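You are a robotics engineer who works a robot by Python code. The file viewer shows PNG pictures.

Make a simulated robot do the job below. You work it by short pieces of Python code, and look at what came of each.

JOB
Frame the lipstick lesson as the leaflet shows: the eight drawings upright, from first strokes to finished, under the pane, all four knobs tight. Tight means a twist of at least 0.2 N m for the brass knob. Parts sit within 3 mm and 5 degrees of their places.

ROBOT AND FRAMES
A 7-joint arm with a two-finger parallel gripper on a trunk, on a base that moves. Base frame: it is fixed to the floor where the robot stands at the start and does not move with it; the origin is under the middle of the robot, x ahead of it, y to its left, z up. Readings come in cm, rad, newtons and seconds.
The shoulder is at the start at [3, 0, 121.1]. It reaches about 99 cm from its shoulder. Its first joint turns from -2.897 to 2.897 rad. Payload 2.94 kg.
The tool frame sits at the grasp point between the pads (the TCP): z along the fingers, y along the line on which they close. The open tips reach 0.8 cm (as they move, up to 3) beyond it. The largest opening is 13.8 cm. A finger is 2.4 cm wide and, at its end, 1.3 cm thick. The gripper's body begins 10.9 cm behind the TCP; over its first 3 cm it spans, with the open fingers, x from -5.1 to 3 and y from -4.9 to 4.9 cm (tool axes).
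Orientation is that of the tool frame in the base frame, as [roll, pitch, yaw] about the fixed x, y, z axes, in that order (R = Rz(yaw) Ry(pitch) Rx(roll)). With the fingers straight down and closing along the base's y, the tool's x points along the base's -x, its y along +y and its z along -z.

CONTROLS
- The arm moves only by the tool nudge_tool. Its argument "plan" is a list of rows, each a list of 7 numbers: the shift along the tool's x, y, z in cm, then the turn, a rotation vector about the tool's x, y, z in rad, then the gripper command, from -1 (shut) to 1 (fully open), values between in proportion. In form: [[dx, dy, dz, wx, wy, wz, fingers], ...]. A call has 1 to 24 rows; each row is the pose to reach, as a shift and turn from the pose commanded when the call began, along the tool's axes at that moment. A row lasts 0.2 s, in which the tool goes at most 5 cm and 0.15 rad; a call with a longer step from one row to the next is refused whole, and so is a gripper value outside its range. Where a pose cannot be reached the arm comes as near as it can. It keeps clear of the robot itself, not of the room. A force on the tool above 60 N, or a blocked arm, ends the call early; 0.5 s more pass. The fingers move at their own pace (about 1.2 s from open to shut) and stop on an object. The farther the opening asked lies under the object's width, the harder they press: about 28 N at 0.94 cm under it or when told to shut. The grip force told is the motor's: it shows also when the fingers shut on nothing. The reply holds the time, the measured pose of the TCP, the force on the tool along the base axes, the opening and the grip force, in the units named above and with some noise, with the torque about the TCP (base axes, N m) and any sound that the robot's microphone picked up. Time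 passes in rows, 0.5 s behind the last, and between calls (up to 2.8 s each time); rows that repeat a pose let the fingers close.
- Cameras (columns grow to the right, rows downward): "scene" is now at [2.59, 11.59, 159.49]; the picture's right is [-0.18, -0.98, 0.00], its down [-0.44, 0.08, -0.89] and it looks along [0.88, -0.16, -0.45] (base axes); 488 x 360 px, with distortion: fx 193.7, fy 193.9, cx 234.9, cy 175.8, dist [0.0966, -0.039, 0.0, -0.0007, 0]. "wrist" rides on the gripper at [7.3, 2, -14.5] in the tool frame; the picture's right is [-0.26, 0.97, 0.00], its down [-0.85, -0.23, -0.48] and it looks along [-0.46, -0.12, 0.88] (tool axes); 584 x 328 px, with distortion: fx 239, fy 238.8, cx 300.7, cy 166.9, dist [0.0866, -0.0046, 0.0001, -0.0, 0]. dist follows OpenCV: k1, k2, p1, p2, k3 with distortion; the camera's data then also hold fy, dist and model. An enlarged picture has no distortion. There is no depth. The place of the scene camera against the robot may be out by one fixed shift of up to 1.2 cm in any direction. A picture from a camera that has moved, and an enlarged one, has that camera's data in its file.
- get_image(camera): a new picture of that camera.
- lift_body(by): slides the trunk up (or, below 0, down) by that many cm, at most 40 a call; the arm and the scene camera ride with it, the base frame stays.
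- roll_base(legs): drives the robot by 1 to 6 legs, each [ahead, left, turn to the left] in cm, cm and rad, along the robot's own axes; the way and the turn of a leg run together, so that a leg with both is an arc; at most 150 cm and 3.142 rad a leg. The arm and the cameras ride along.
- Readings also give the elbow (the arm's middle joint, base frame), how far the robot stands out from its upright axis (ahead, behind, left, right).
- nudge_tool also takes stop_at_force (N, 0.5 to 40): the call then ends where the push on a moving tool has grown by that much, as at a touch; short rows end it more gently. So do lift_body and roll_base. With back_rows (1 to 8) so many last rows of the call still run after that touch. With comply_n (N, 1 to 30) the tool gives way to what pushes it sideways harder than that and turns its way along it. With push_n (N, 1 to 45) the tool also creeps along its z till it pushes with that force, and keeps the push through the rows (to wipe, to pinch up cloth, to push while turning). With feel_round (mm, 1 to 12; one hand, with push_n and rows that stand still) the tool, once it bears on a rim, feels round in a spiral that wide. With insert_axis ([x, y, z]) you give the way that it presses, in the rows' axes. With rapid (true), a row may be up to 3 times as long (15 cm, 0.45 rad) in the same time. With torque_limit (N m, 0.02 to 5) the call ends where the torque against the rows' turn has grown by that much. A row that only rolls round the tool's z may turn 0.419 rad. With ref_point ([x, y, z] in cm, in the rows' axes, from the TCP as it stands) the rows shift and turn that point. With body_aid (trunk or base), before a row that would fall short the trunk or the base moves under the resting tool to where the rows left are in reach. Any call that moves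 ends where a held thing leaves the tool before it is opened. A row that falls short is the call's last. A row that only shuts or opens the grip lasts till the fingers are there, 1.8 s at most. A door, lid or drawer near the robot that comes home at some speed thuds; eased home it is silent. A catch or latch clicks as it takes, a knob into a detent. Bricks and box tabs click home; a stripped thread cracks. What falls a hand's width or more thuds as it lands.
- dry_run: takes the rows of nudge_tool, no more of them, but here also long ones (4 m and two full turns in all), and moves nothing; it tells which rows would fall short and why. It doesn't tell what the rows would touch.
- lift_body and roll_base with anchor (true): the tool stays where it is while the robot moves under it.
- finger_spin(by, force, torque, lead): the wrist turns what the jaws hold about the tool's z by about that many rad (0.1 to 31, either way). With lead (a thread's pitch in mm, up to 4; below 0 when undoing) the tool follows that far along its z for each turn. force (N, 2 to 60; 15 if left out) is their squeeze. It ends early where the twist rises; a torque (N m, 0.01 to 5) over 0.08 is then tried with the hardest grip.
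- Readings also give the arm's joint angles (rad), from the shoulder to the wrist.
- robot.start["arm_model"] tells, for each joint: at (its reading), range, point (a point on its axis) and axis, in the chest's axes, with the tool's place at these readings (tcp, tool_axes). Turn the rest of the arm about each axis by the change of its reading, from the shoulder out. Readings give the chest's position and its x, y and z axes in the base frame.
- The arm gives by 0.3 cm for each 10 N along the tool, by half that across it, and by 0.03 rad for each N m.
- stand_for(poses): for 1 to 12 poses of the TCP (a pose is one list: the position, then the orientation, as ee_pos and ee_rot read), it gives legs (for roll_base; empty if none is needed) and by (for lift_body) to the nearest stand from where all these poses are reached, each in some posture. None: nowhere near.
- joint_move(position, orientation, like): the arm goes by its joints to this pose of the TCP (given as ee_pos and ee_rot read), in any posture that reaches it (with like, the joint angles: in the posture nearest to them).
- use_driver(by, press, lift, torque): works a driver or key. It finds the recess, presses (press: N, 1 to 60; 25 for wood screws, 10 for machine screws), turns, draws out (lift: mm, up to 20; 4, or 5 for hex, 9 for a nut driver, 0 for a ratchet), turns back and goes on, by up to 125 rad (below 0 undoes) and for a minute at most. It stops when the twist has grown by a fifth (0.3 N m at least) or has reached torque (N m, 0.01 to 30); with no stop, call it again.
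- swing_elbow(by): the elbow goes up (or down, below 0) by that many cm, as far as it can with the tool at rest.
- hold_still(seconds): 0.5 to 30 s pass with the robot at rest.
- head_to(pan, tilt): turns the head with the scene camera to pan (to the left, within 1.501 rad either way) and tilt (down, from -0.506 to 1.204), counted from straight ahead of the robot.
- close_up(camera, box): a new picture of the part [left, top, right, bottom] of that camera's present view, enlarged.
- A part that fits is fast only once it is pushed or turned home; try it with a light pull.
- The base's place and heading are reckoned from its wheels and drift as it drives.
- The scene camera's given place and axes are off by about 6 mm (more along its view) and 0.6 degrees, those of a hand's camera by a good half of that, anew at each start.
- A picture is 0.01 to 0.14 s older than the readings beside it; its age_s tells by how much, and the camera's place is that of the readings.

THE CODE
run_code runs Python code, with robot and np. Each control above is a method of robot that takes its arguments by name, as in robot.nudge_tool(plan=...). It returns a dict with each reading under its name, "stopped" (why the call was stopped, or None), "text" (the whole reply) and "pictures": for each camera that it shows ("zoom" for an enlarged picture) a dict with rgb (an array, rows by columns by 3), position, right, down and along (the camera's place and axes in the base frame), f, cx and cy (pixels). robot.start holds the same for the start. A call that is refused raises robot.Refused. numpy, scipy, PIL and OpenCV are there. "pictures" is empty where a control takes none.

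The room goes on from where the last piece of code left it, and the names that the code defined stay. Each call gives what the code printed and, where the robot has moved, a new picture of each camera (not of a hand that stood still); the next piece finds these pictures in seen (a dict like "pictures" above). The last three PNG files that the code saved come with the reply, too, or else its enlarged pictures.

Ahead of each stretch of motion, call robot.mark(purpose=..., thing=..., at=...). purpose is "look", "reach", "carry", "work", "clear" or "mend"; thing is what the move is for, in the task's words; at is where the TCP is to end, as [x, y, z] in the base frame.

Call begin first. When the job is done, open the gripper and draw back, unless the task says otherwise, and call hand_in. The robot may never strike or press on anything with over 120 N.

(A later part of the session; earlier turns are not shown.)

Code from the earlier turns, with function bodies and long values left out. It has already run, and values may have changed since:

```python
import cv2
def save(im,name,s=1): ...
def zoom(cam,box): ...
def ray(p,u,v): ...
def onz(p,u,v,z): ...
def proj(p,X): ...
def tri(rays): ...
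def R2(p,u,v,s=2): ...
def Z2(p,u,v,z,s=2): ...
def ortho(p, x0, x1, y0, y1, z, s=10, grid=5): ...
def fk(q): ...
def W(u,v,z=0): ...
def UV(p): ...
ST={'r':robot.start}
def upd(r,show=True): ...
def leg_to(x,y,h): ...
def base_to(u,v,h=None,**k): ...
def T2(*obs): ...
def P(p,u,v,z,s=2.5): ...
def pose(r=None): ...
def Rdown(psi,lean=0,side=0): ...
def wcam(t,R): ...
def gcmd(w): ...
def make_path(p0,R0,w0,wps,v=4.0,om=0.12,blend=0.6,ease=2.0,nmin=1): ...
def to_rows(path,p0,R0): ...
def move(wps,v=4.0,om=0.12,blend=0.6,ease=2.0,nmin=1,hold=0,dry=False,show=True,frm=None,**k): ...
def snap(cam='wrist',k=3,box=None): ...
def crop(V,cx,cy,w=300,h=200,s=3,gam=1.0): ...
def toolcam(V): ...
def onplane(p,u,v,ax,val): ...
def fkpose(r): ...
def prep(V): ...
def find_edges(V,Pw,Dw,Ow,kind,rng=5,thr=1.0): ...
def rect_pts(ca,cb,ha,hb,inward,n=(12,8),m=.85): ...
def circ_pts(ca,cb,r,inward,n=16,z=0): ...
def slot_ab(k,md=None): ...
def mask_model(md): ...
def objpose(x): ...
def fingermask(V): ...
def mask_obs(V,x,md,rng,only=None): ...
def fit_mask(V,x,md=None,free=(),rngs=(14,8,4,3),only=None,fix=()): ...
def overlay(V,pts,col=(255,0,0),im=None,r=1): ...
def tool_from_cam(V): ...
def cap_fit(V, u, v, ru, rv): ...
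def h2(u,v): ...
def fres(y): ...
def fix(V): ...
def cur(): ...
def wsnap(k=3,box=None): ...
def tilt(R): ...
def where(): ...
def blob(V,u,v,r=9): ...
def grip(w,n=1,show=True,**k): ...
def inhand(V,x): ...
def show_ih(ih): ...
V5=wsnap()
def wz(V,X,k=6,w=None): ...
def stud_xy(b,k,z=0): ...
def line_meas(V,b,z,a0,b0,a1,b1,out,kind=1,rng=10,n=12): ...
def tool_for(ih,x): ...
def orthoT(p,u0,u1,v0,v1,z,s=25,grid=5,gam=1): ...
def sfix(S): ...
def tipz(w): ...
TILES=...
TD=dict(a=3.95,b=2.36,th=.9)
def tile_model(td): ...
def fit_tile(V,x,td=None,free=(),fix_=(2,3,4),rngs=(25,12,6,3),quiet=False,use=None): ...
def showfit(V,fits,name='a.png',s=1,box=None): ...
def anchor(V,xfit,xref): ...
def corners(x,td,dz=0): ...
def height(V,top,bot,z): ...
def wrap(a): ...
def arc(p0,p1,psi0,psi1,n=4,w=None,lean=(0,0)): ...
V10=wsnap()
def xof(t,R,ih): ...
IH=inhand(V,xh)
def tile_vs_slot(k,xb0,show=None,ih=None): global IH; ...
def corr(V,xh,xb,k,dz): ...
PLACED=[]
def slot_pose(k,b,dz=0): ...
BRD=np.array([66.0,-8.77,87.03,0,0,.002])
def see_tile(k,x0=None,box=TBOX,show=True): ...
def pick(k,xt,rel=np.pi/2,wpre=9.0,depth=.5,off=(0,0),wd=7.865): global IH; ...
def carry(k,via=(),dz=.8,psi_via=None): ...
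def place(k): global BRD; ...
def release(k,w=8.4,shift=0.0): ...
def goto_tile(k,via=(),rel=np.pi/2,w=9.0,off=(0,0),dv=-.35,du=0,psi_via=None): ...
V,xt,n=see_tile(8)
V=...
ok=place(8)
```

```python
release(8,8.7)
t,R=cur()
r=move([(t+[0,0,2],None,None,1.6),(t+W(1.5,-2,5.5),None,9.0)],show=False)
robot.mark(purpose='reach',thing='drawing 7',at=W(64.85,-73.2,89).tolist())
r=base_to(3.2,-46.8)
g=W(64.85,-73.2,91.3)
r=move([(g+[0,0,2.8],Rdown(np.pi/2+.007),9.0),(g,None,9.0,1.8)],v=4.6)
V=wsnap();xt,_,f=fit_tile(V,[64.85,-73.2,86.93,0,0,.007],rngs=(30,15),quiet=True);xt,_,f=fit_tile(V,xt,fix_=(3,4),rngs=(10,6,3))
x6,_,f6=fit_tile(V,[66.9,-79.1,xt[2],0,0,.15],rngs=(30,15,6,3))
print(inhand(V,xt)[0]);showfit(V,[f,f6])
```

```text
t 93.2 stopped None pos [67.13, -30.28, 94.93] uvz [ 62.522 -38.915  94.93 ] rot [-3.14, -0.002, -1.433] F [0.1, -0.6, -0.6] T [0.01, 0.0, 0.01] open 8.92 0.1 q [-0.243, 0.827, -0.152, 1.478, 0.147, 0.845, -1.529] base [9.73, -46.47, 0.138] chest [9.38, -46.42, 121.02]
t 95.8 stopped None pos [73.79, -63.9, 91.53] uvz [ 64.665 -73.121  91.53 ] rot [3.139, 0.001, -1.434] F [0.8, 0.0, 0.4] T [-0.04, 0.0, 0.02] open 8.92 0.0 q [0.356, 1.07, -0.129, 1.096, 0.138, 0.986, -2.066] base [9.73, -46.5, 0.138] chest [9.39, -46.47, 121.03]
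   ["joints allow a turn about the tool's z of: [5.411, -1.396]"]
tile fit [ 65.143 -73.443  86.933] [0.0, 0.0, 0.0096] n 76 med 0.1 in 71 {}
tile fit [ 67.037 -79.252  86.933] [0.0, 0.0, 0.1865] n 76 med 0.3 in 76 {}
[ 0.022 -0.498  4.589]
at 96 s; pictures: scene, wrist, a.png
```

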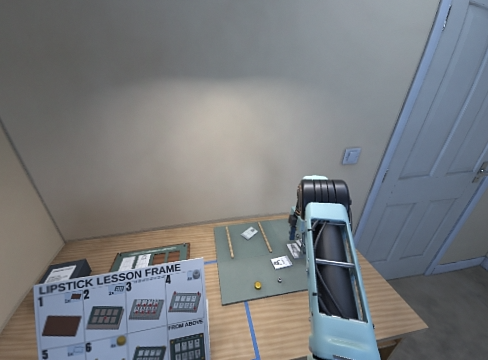

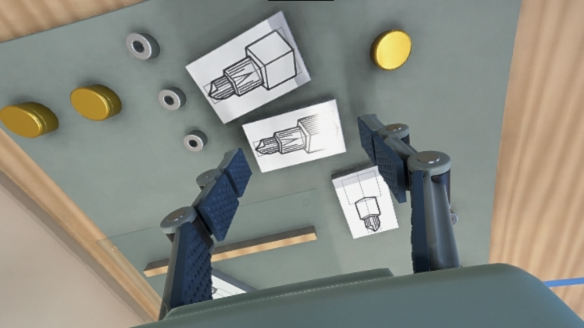

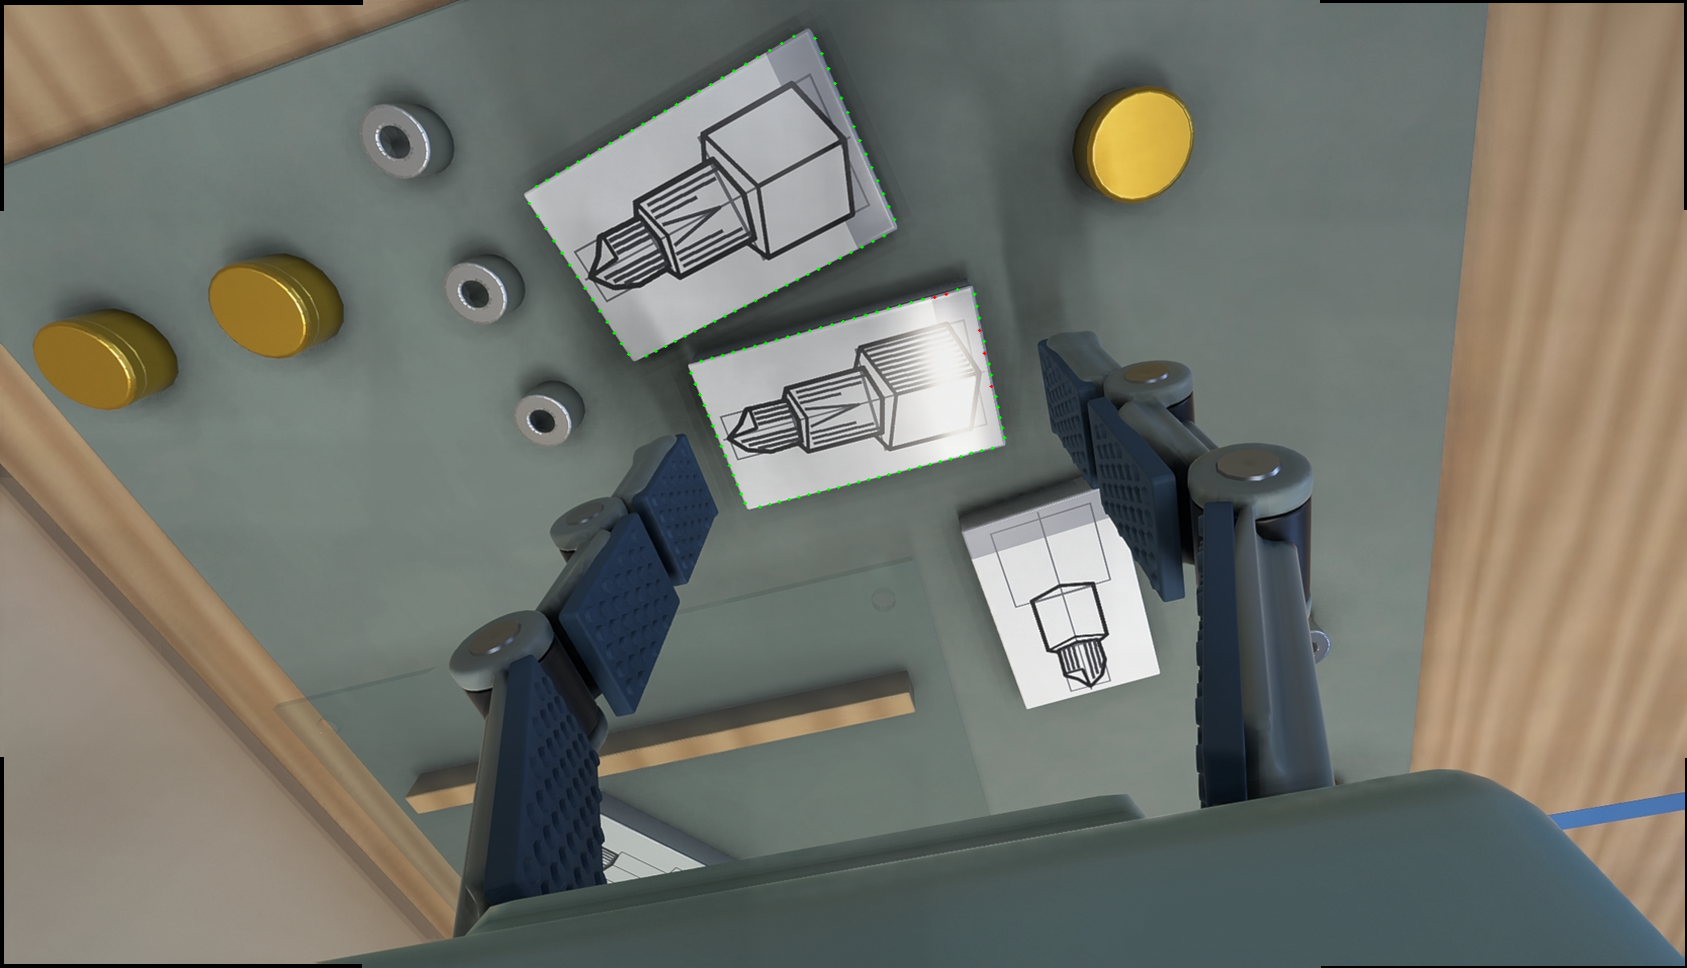

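```python
V7t=V;X6=x6.copy()
print('spacers',[UV(onz(V,*a,87.17)) for a in [(541,421),(475,294),(393,143)]])
print('knobs',[UV(onz(V,*a,87.5)) for a in [(1140,144),(260,312),(85,365)]])
BRD[:2]+=[.15,-.1]
ok=pick(7,xt,depth=.5)
if ok:
    r=carry(7,via=[W(63,-40,95)])
    V,xh,xb,off=tile_vs_slot(7,BRD)
```

```text
spacers [array([ 73.552, -75.35 ,  87.17 ]), array([ 73.55 , -78.977,  87.17 ]), array([ 73.628, -82.609,  87.17 ])]
knobs [array([ 56.943, -78.086,  87.5  ]), array([ 78.855, -80.026,  87.5  ]), array([ 84.184, -80.023,  87.5  ])]
tile fit [ 65.33  -73.511  86.805] [0.0, 0.0, 0.0114] n 76 med 0.15 in 71 {}
before shutting [ 0.013 -0.007  1.918] None
tile fit [ 65.204 -73.412  86.883] [0.0, 0.0, 0.015] n 76 med 0.14 in 68 {}
held [-0.008  0.027  1.91 ] 7.99 17.0
t 103.0 stopped None pos [61.67, -3.68, 90.34] uvz [ 60.637 -11.825  90.34 ] rot [-3.14, 0.003, -1.436] F [0.4, -0.1, -0.5] T [0.01, -0.05, 0.01] open 7.99 16.8 q [-0.632, 1.114, -0.12, 1.044, 0.131, 0.988, -1.066] base [9.73, -46.5, 0.138] chest [9.39, -46.47, 121.04]
   ["joints allow a turn about the tool's z of: [4.363, -2.269]"]
mask fit [66.029 -9.011 86.867] [-0.0049, -0.0004, 0.0039] n 183 med 0.26 {}
offset [0.2495, 0.0787, 0.7829, 0.0021, -0.0017, -0.0024] tile in 75 ih [-0.006  0.026  1.901]
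at 103 s; pictures: scene, wrist, a.png
```

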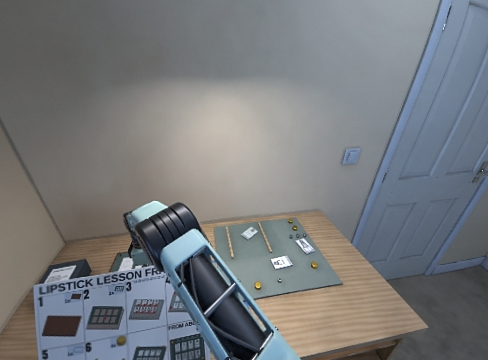

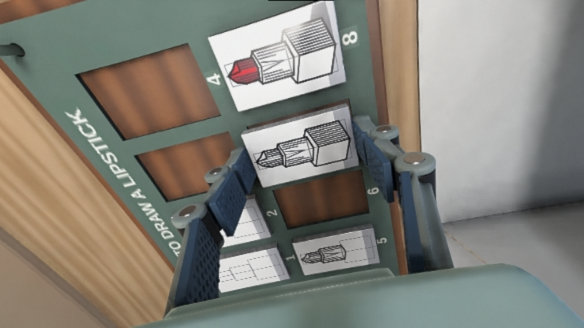

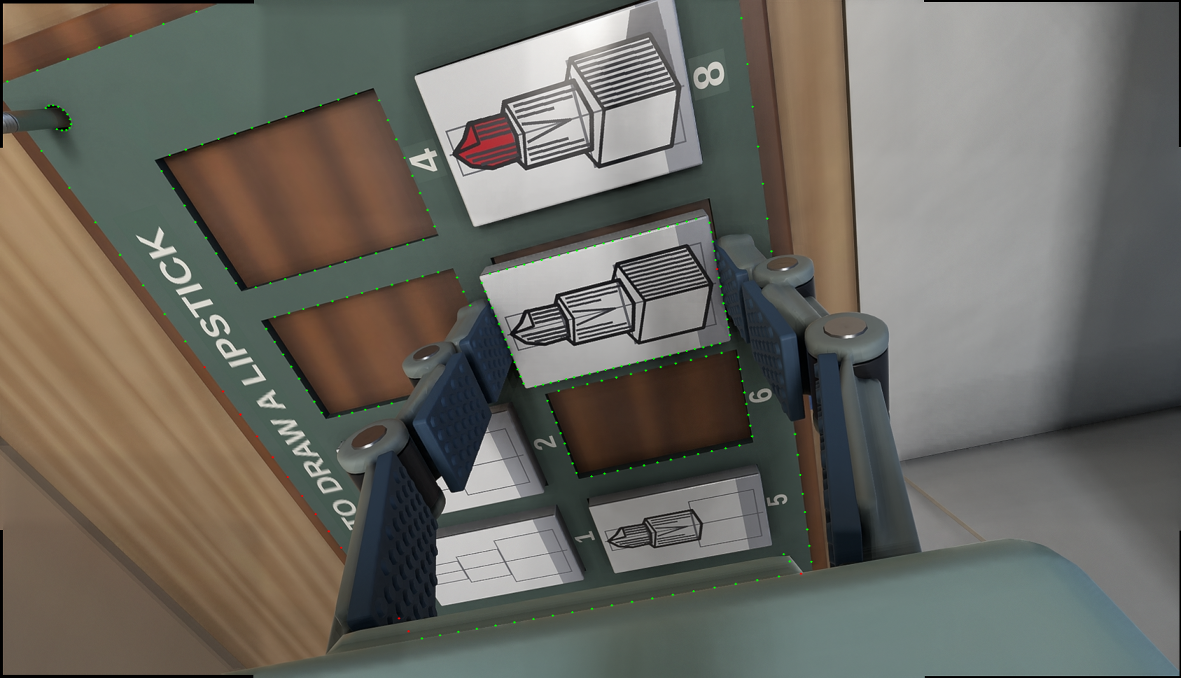

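```python
BODY=(np.array([(0,1010),(320,950),(460,920),(485,893),(1128,783),(1160,800),(1450,757),(1545,795),(1720,960),(1720,1100),(0,1100)],float)-[866.5,492.1])/731.95
_fm0=fingermask
def fingermask(V):
    if 'fm' not in V:
        m=_fm0(V);cv2.fillPoly(m,[(BODY*V['f']+[V['cx'],V['cy']]).astype(np.int32)],1);V['fm']=m
    return V['fm']
ok=place(7);print(ok)
```

```text
mask fit [66.027 -9.018 86.89 ] [0.0002, -0.0029, 0.0045] n 158 med 0.17 {}
offset [0.2494, 0.089, 0.7604, 0.0021, -0.0017, -0.003] tile in 75 ih [-0.006  0.026  1.901]
mask fit [65.937 -9.093 87.07 ] [-0.0, -0.0005, 0.0032] n 157 med 0.18 {}
offset [0.0569, 0.0066, 0.4712, 0.0015, 0.0009, -0.0028] tile in 75 ih [-0.006  0.026  1.9  ]
t 105.1 stopped None pos [61.46, -3.89, 89.66] uvz [ 60.401 -12.006  89.66 ] rot [-3.142, 0.003, -1.436] F [0.1, 0.6, 1.6] T [-0.06, 0.11, -0.05] open 7.99 16.4 q [-0.632, 1.117, -0.119, 1.059, 0.131, 0.97, -1.066] base [9.73, -46.5, 0.138] chest [9.38, -46.47, 121.05]
   ["joints allow a turn about the tool's z of: [4.363, -2.269]"]
mask fit [66.048 -9.105 86.98 ] [-0.0006, -0.0033, 0.0036] n 159 med 0.18 {}
offset [-0.0525, -0.0195, 0.0676, 0.0019, -0.0013, -0.0034] tile in 75 ih [-0.005  0.025  1.901]
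True
at 105 s; pictures: scene, wrist, a.png
```

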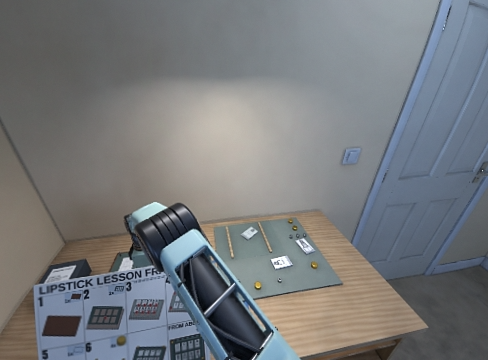

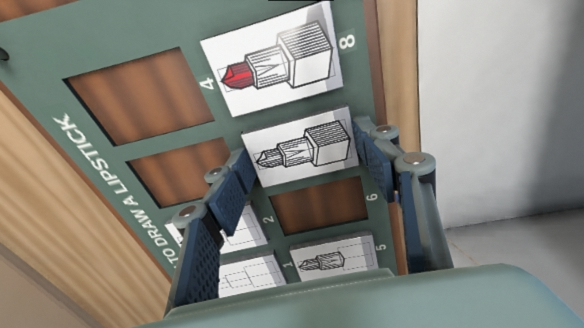

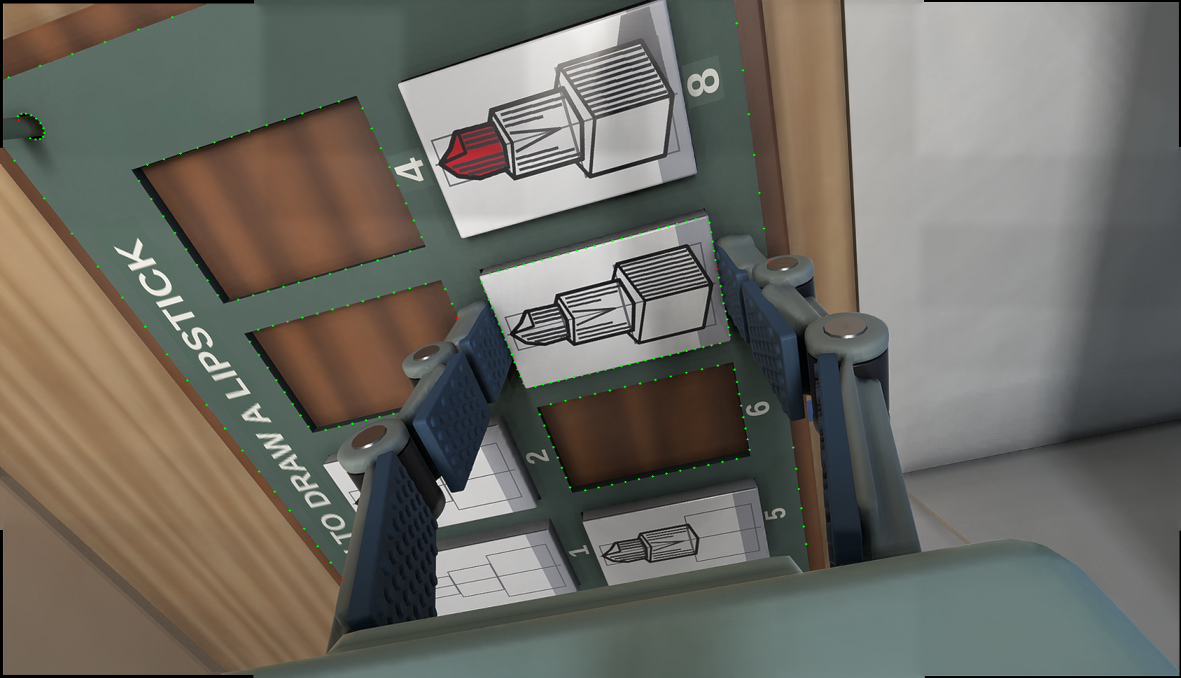

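```python
release(7,8.7)
TILES[6]=(X6[0],X6[1],X6[5])
r=goto_tile(6,via=[W(64,-40,95)],off=(0,1.1),dv=0,w=8.8)
V,xt,n=see_tile(6,X6);print(inhand(V,xt)[0])
if n>60 and np.linalg.norm(xt[:2]-X6[:2])<.6:
    ok=pick(6,xt,depth=.45,off=(0,1.1))
    if ok:
        r=carry(6,via=[W(63,-40,95)],dz=.9)
        V,xh,xb,off=tile_vs_slot(6,BRD)
```

```text
t 110.4 stopped None pos [76.9, -68.45, 91.21] uvz [ 67.144 -78.043  91.21 ] rot [3.14, -0.001, -1.244] F [0.1, 0.8, -0.4] T [-0.01, -0.01, 0.01] open 8.73 0.0 q [0.44, 1.236, -0.079, 0.757, 0.08, 1.15, -2.262] base [9.73, -46.5, 0.138] chest [9.39, -46.47, 121.07]
   ["joints allow a turn about the tool's z of: [5.585, -0.873]"]
tile fit [ 67.273 -79.18   86.993] [0.0, 0.0, 0.1886] n 76 med 0.1 in 76 {}
[1.1   0.284 4.273]
tile fit [ 67.407 -79.252  86.806] [0.0, 0.0, 0.1878] n 76 med 0.12 in 72 {}
before shutting [ 1.105 -0.042  2.12 ] None
tile fit [ 67.325 -79.258  86.811] [0.0, 0.0, 0.1869] n 76 med 0.13 in 73 {}
held [1.103 0.027 2.156] 8.04 20.0
t 117.4 stopped None pos [60.42, 3.13, 90.58] uvz [60.301 -4.91  90.58 ] rot [3.139, 0.001, -1.431] F [-0.3, 0.2, -0.3] T [-0.02, -0.01, -0.03] open 8.04 17.0 q [-0.703, 1.258, -0.122, 0.731, 0.129, 1.161, -0.96] base [9.73, -46.5, 0.138] chest [9.35, -46.31, 120.93]
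   ["joints allow a turn about the tool's z of: [4.189, -2.269]"]
mask fit [65.993 -8.925 87.147] [0.0238, -0.0043, 0.0034] n 93 med 0.29 {}
offset [-0.1692, -0.2414, 0.8314, 0.0014, 0.0019, 0.002] tile in 75 ih [1.101 0.026 2.154]
at 117 s; pictures: scene, wrist, a.png
```

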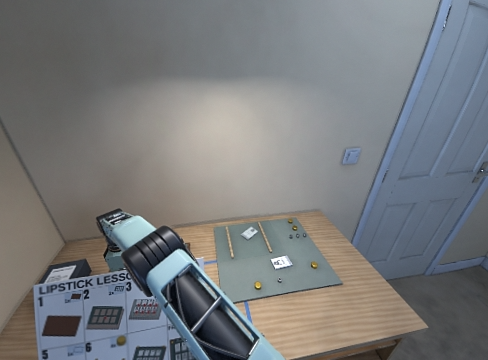

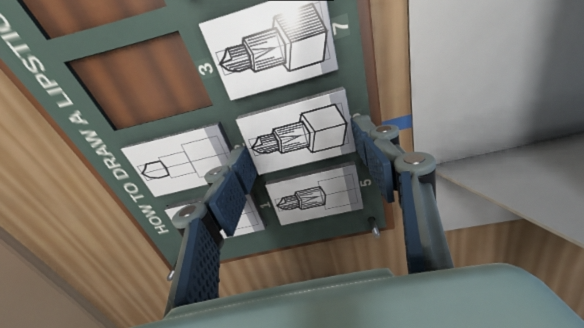

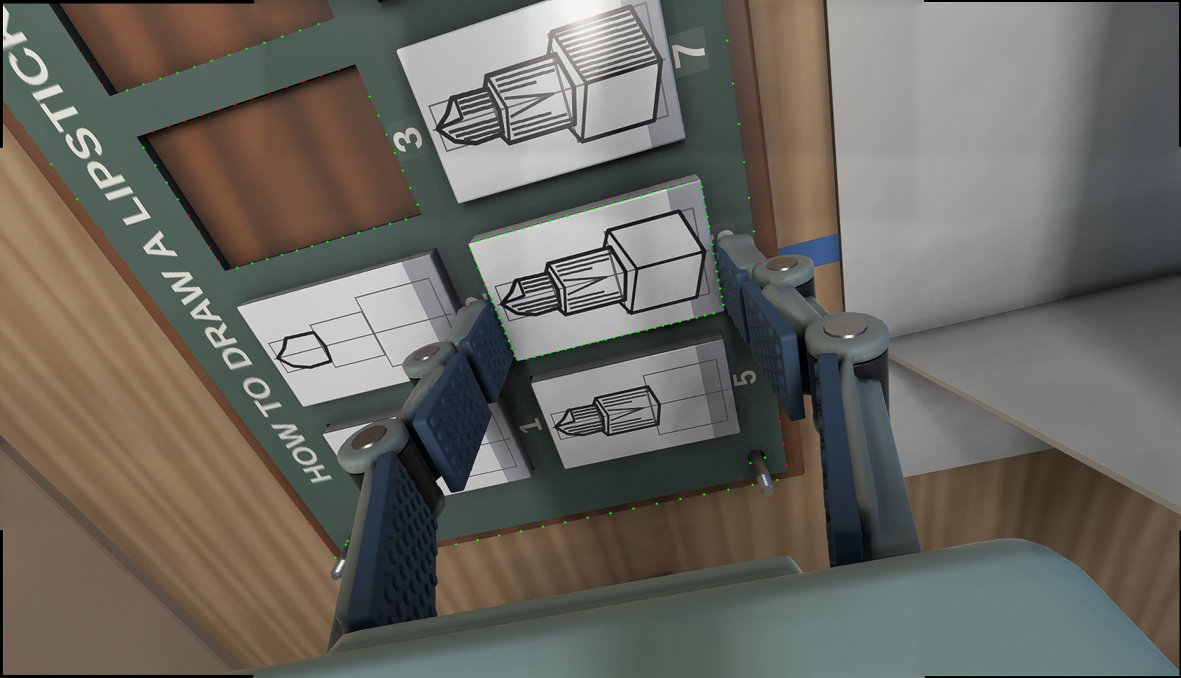

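```python
def chroma(V):
    if 'ch' not in V:
        g=prep(V);c=((g[...,0]-g[...,1])*1.0+128);V['ch']=dict(V,g=np.repeat(c[...,None],3,2))
    V['ch'].update({k:V[k] for k in ('position','right','down','along')});return V['ch']
def mask_obs(V,x,md,rng,only=None):
    p,R=objpose(x);Pm,D,O,tag=mask_model(md);Pw=Pm@R.T+p;Ow=O@R.T
    wall=((V['position']-Pw)*Ow).sum(1)/np.linalg.norm(V['position']-Pw,axis=1)
    kind=np.where((wall>.12)|(tag>8),-1,0)
    m,n,ok=find_edges(V,Pw,D@R.T,Ow,kind,rng)
    m2,n2,ok2=find_edges(chroma(V),Pw,D@R.T,Ow,1,rng,thr=2.5)
    use=(kind==0)|((rng>6)&(tag<=8));m[use]=m2[use];ok[use]=ok2[use]
    ok&=~((kind==0)&(wall>0.01))
    if rng>6: ok&=tag<=8
    if V.get('cam')=='wrist':
        fm=fingermask(V);ii=m.round().astype(int);ok&=fm[ii[:,1].clip(0,fm.shape[0]-1),ii[:,0].clip(0,fm.shape[1]-1)]==0
    if only is not None: ok&=only(tag,kind,Pm)
    return m,n,ok
_fit_mask0=fit_mask
import io,contextlib
def fit_board(V,x0,occ):
    only=lambda tag,kind,Pm:~np.isin(tag,list(occ))
    x=np.array(x0,float);x[3:5]=0
    with contextlib.redirect_stdout(io.StringIO()):
        x,_,_=_fit_mask0(V,x,rngs=(30,16,9),only=only,fix=(3,4))
    return _fit_mask0(V,x,rngs=(6,4,3),only=only)
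def tile_vs_slot(k,xb0):
    global IH
    V=wsnap();t,R=V['tool']
    xh,_,f=fit_tile(V,xof(t,R,IH),fix_=(3,4),rngs=(10,6,3),quiet=True);IH=inhand(V,xh)
    xb,_,fb=fit_board(V,xb0,set(PLACED)|{k})
    off=xh-slot_pose(k,xb);off[5]=wrap(off[5]);print('offset',off.round(4).tolist(),'tile in',(abs(f[1])<1).sum(),'ih',IH[0])
    showfit(V,[f,fb],s=.7)
    assert max(abs(xb[3]),abs(xb[4]))<.012,'bad board fit'
    return V,xh,xb,off
V,xh,xb,off=tile_vs_slot(6,BRD)
for k in (7,5):
    x,_,_=fit_tile(V,slot_pose(k,xb),fix_=(3,4),rngs=(10,6,3),quiet=True);print(k,x-slot_pose(k,xb))
```

```text
mask fit [65.99  -8.918 87.073] [-0.0003, -0.0013, 0.0043] n 98 med 0.13 {}
offset [-0.1631, -0.2434, 0.9052, 0.0014, 0.0019, 0.001] tile in 75 ih [1.101 0.026 2.154]
7 [-0.051 -0.009 -0.019  0.     0.    -0.002]
5 [-0.03  -0.042 -0.013  0.     0.    -0.004]
at 117 s; pictures: a.png
```

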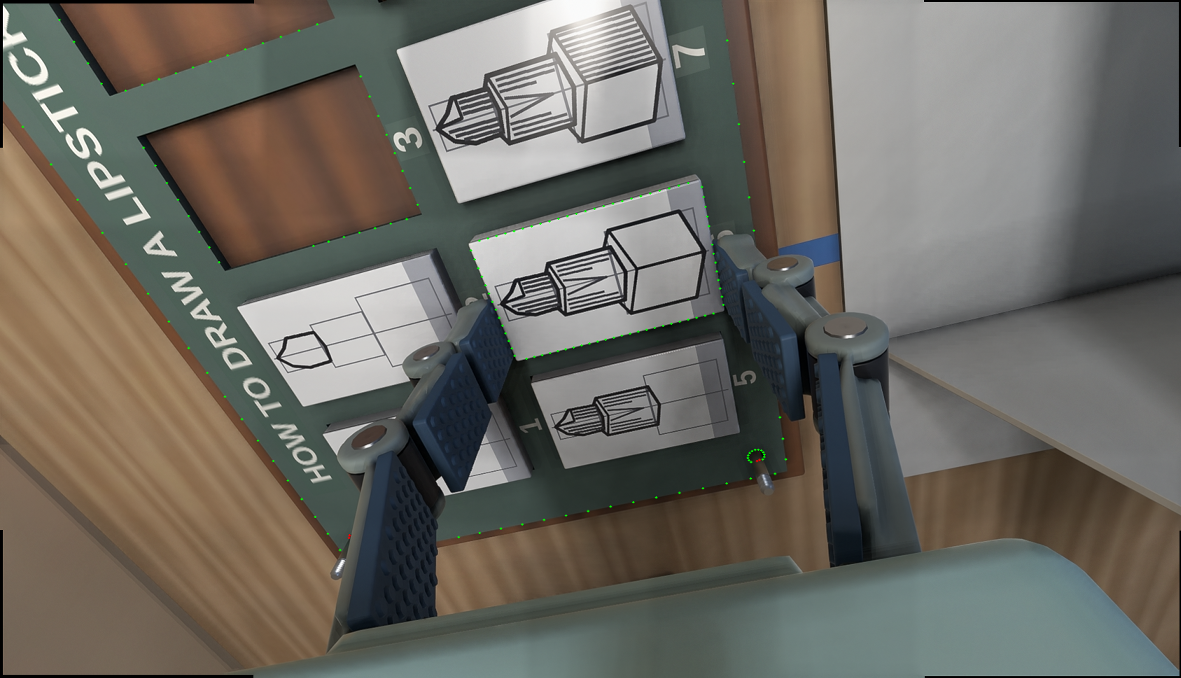

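```python
ok=place(6);print(ok)
```

```text
mask fit [65.991 -8.918 87.072] [-0.0004, -0.0012, 0.0043] n 97 med 0.12 {}
offset [-0.1639, -0.2438, 0.9063, 0.0014, 0.0019, 0.001] tile in 75 ih [1.101 0.026 2.153]
mask fit [65.898 -8.859 87.103] [-0.0006, -0.0003, 0.0036] n 97 med 0.15 {}
offset [0.0252, 0.0058, 0.6048, 0.0006, 0.0037, 0.001] tile in 76 ih [1.101 0.025 2.155]
t 119.8 stopped stopped in row 4: the force on the tool changed by as much as was asked; the commanded pose now lies on the row's line, as far along as the tool got pos [60.61, 3.46, 90.04] uvz [60.534 -4.608 90.04 ] rot [3.138, -0.003, -1.44] F [-0.8, 0.5, 0.6] T [0.02, 0.01, 0.01] open 8.04 16.7 q [-0.702, 1.288, -0.122, 0.686, 0.127, 1.176, -0.948] base [9.73, -46.5, 0.138] chest [9.34, -46.3, 120.93]
   ["joints allow a turn about the tool's z of: [4.189, -2.269]", "stopped in row 4: the force on the tool changed by as much as was asked; the commanded pose now lies on the row's line, as far along as the tool got"]
mask fit [65.953 -8.849 87.006] [-0.002, -0.0027, 0.0047] n 93 med 0.17 {}
offset [0.0748, 0.0171, 0.2816, -0.0005, 0.0014, -0.0073] tile in 76 ih [1.102 0.024 2.154]
NOT SEATED
False
at 120 s; pictures: scene, wrist, a.png
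```

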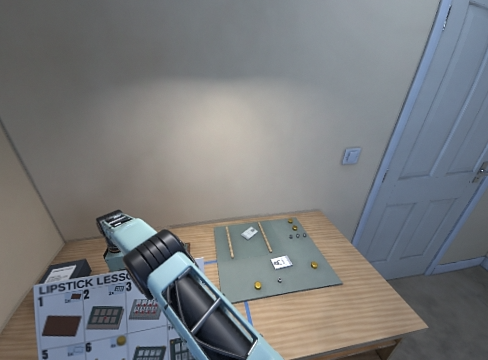

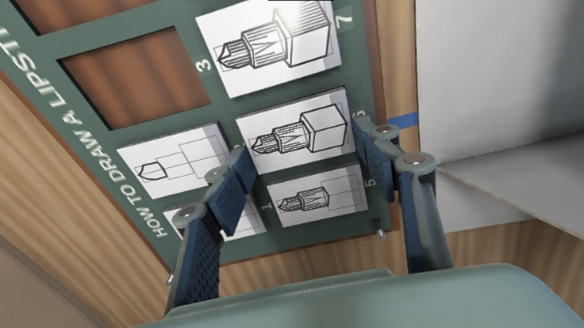

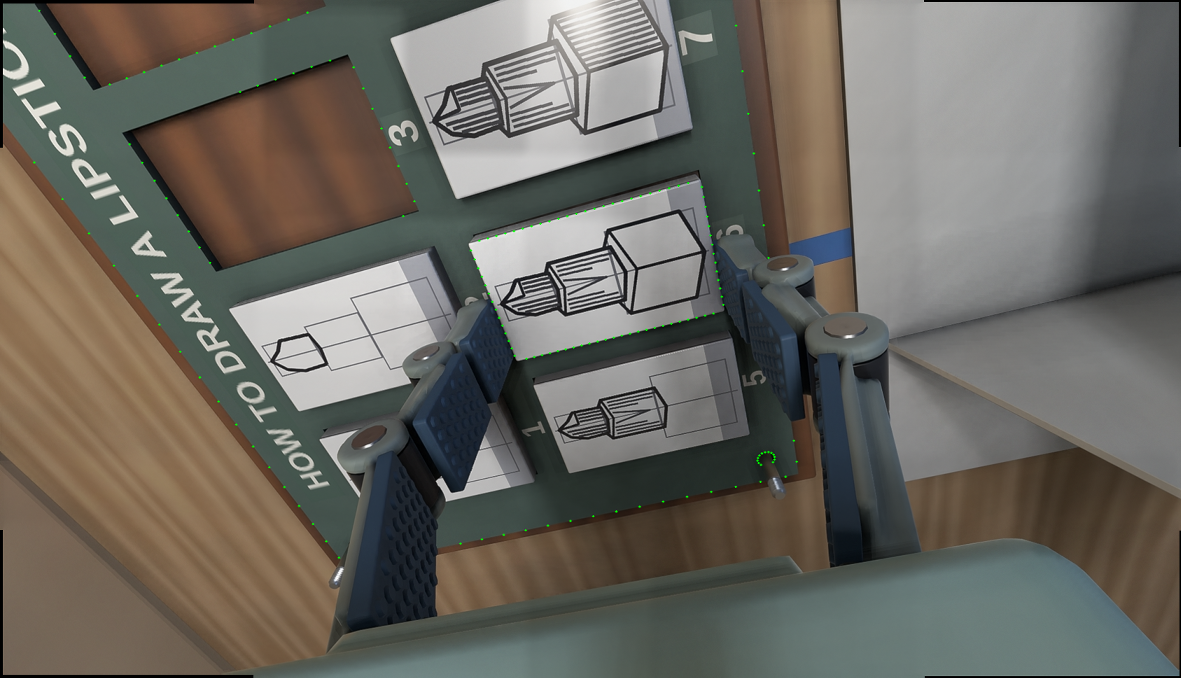

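```python
V,xh,xb,off=ST['last']
p,R=corr(V,xh,xb,6,.28);p=p+W(-.02,0,0)
r=move([(p,R,None,.1),(p-[0,0,.4],None,None,.2)],blend=.2,ease=1,stop_at_force=5)
V,xh,xb,off=tile_vs_slot(6,xb)
```

```text
t 121.0 stopped None pos [60.47, 3.35, 89.77] uvz [60.38  -4.698 89.77 ] rot [3.14, -0.001, -1.431] F [-0.4, 0.3, 0.8] T [-0.01, -0.01, -0.01] open 8.04 16.9 q [-0.702, 1.29, -0.12, 0.691, 0.126, 1.168, -0.955] base [9.73, -46.5, 0.138] chest [9.34, -46.31, 120.93]
   ["joints allow a turn about the tool's z of: [4.189, -2.269]"]
mask fit [65.94  -8.892 87.117] [-0.001, -0.001, 0.0022] n 98 med 0.16 {}
offset [0.0276, 0.0098, -0.0246, 0.0009, 0.0023, 0.0016] tile in 76 ih [1.103 0.023 2.156]
at 121 s; pictures: scene, wrist, a.png
```

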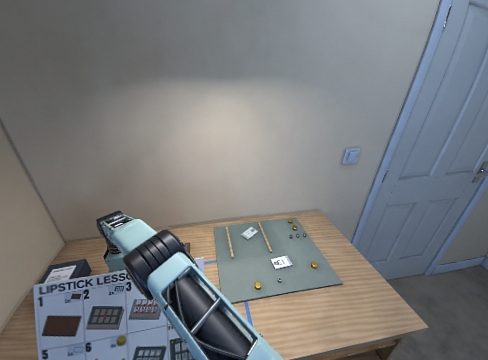

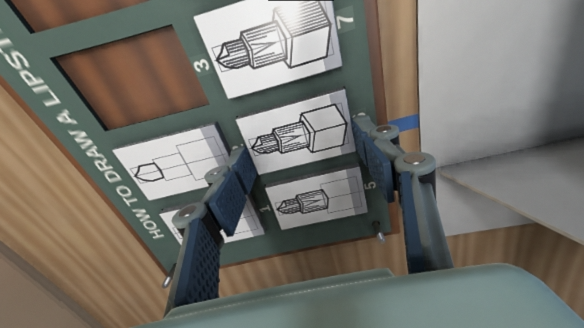

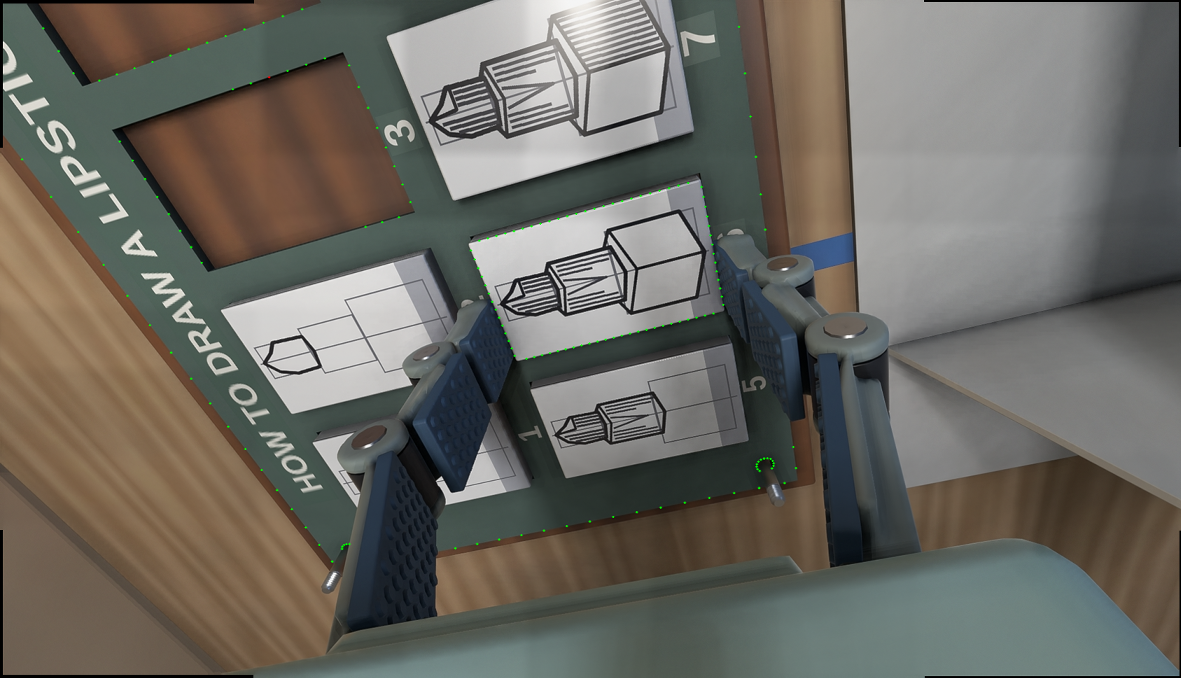

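```python
PLACED.append(6);BRD=np.array([65.97,-8.92,87.05,0,0,.0035])
for n_,V_,uv,z in [('NR hole',V7t,(883,600),87.3),('NR corner',V7t,(913,559),87.3),('FR corner',V7t,(275,707),87.45),('R bar near R',V7t,(910,685),87.15),('R bar near L',V7t,(915,712),87.15),('R bar far',V7t,(406,797),87.15),
   ('NL hole',V10,(1281,575),87.3),('NR hole',V10,(376,684),87.3),('L bar near R',V5,(53,607),87.15),('L bar near L',V5,(71,603),87.15),('L bar far',V5,(352,893),87.15),('NL hole V5',V5,(150,578),87.3),('knob',V10,(755,97),87.5),('spacer',V10,(360,210),87.17)]:
    print(n_,UV(onz(V_,*uv,z)))
release(6,8.4,shift=-.1)
t,R=cur();g=W(77.8,-51,90.3);R1=Rdown(0,lean=.11)
robot.mark(purpose='reach',thing='pane',at=W(77.8,-51,88.3).tolist())
wp=[(t+[0,0,1.8],None,None,1.6),(t+W(1,-2,5.5),Rdown(1.45),8.6),(W(70,-30,95.5),Rdown(.75,lean=.05),11.5),(g+W(-.6,0,3),Rdown(.05,lean=.11),13.8),(g,R1,13.8,1.8)]
d=move(wp,v=4.6,om=.145,dry=True)
if 'every row' in d['text']:
    r=move(wp,v=4.6,om=.145);VP=wsnap();save(VP['rgb'],'a.png');where()
```

```text
NR hole [ 65.894 -67.005  87.3  ]
NR corner [ 64.62  -68.263  87.3  ]
FR corner [ 87.09  -68.193  87.45 ]
R bar near R [ 65.928 -63.185  87.15 ]
R bar near L [ 66.052 -61.922  87.15 ]
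R bar far [ 85.608 -62.729  87.15 ]
NL hole [ 65.238 -39.442  87.3  ]
NR hole [ 65.555 -66.527  87.3  ]
L bar near R [ 65.48  -43.926  87.15 ]
L bar near L [ 65.503 -43.068  87.15 ]
L bar far [ 84.96  -42.946  87.15 ]
NL hole V5 [ 65.244 -38.917  87.3  ]
knob [ 51.601 -51.477  87.5  ]
spacer [ 52.499 -60.62   87.17 ]
17 rows; every row is in reach
t 125.7 stopped None pos [83.88, -40.01, 90.42] uvz [ 77.834 -50.78   90.42 ] rot [-3.141, 0.106, -3.008] F [0.1, -0.5, -0.7] T [-0.03, 0.02, 0.01] open 13.78 0.1 q [-0.075, 1.295, -0.386, 0.714, 0.424, 1.079, -0.202] base [9.73, -46.5, 0.138] chest [9.4, -46.34, 121.03]
   ["joints allow a turn about the tool's z of: [3.316, -2.967]"]
tool [ 77.762 -50.998  90.29 ] psi,lean,side [0.0006, 0.1062, -0.0029]
at 126 s; pictures: scene, wrist, a.png
```

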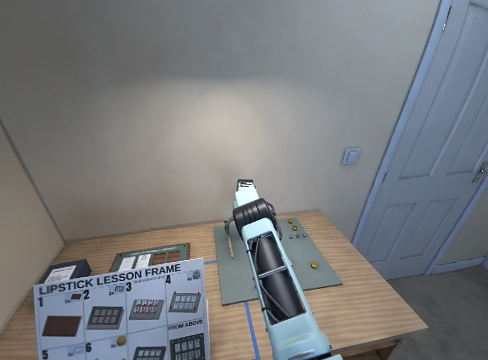

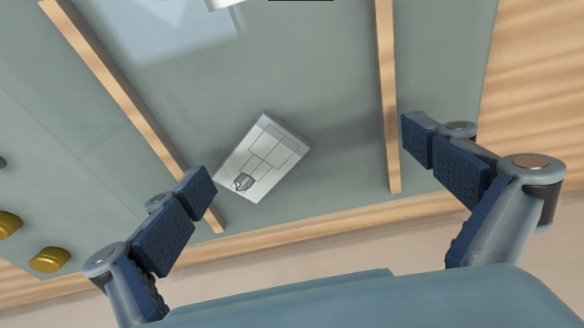

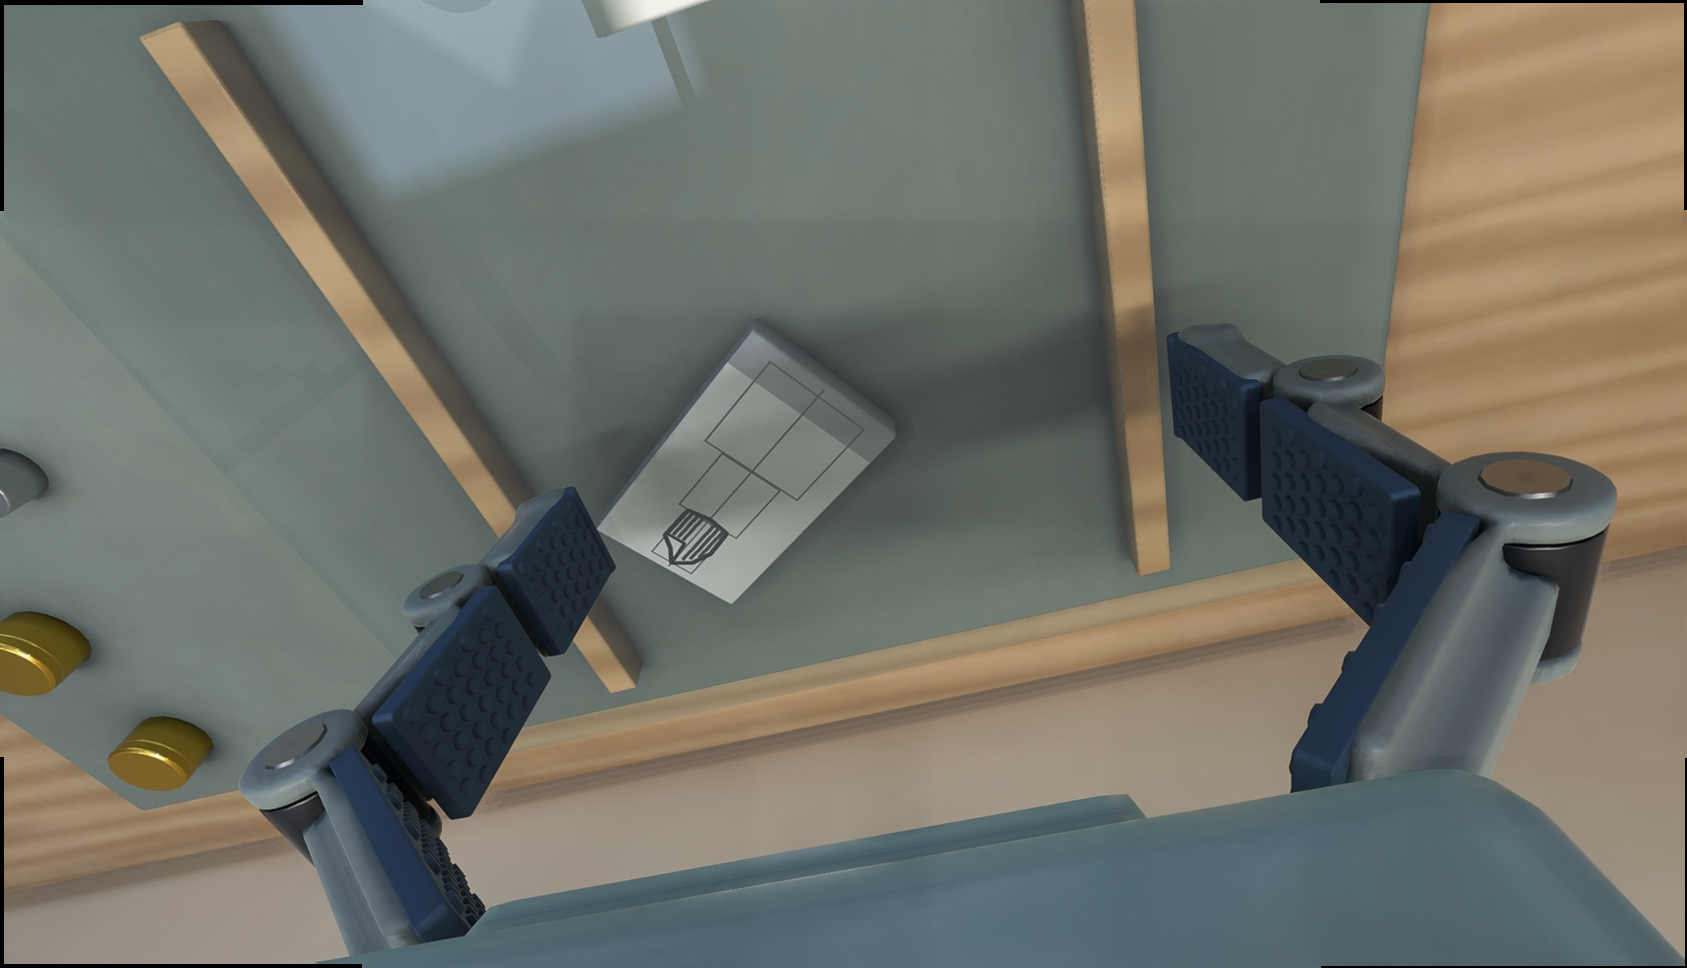

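```python
x3t,_,f=fit_tile(VP,[79.3,-55.4,86.93,0,0,np.radians(-55.5)],rngs=(30,15),quiet=True);x3t,_,f=fit_tile(VP,x3t,fix_=(3,4),rngs=(10,6,3))
print(UV(corners(x3t,TD)))
zt=x3t[2]
for n_,uv,z in [('Lbar far R',(1139,574),.22),('Lbar far L',(1169,569),.22),('Lbar near R',(1086,5),.22),('Lbar near L',(1134,5),.22),('Rbar near R',(141,38),.22),('Rbar near L',(178,23),.22),('Rbar far L',(636,687),.22),('pane R',(5,240),.4),('pane R',(390,650),.4),('pane L',(1428,10),.4),('pane L',(1391,330),.4)]:
    print(n_,UV(onz(VP,*uv,zt+z)))
g=W(78.7,-51.1,88.0)
r=move([(g+[0,0,1.1],Rdown(0,lean=.11),None,1.0),(g,None,None,.3)],ease=1,stop_at_force=4);where()
```

```text
tile fit [ 79.148 -54.976  86.857] [0.0, 0.0, -0.9647] n 76 med 0.07 in 76 {}
[[ 83.316 -56.873  86.857]
 [ 79.461 -59.544  86.857]
 [ 74.981 -53.079  86.857]
 [ 78.835 -50.408  86.857]]
Lbar far R [ 85.499 -44.446  87.077]
Lbar far L [ 85.556 -43.548  87.077]
Lbar near R [ 70.469 -44.573  87.077]
Lbar near L [ 70.716 -43.671  87.077]
Rbar near R [ 66.183 -62.28   87.077]
Rbar near L [ 66.166 -61.421  87.077]
Rbar far L [ 85.746 -61.186  87.077]
pane R [ 68.517 -67.89   87.257]
pane R [ 81.761 -67.682  87.257]
pane L [ 72.292 -38.197  87.257]
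pane L [ 79.102 -38.047  87.257]
t 127.4 stopped None pos [84.81, -40.13, 88.31] uvz [ 78.739 -51.022  88.31 ] rot [3.139, 0.117, -3.009] F [0.5, 0.5, 2.2] T [-0.15, 0.02, 0.04] open 13.79 1.0 q [-0.051, 1.375, -0.379, 0.607, 0.426, 1.087, -0.185] base [9.73, -46.5, 0.138] chest [9.36, -46.32, 121.03]
   ["joints allow a turn about the tool's z of: [3.316, -2.967]"]
tool [ 78.667 -51.13   88.272] psi,lean,side [-0.0021, 0.1178, 0.0015]
at 127 s; pictures: scene, wrist
```

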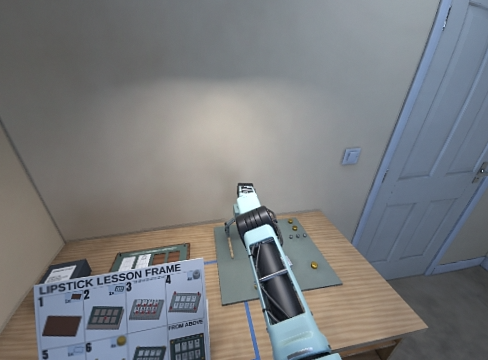

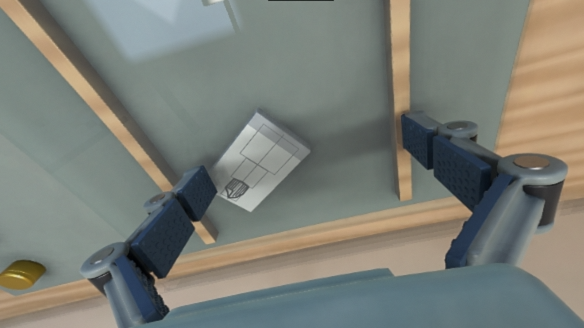

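```python
t,R=cur();PANE0=t.copy()
robot.mark(purpose='work',thing='pane',at=(t+W(-10.3,11.6,0)).tolist())
r=move([(t+W(-.3,5,0),Rdown(0,lean=.112,side=-.003),None,.9)],ease=2,push_n=8)
VQ=wsnap();save(VQ['rgb'],'a.png');where()
```

```text
t 129.5 stopped None pos [83.85, -35.55, 88.1] uvz [ 78.395 -46.355  88.1  ] rot [-3.124, 0.112, -3.003] F [0.3, -4.6, 8.4] T [-0.48, 0.05, 0.06] open 13.9 3.6 q [-0.131, 1.368, -0.387, 0.63, 0.405, 1.079, -0.108] base [9.73, -46.5, 0.138] chest [9.4, -46.44, 120.95]
   ["joints allow a turn about the tool's z of: [3.142, -3.142]"]
tool [ 78.427 -46.473  88.121] psi,lean,side [0.0007, 0.1109, -0.0176]
at 130 s; pictures: scene, wrist, a.png
```

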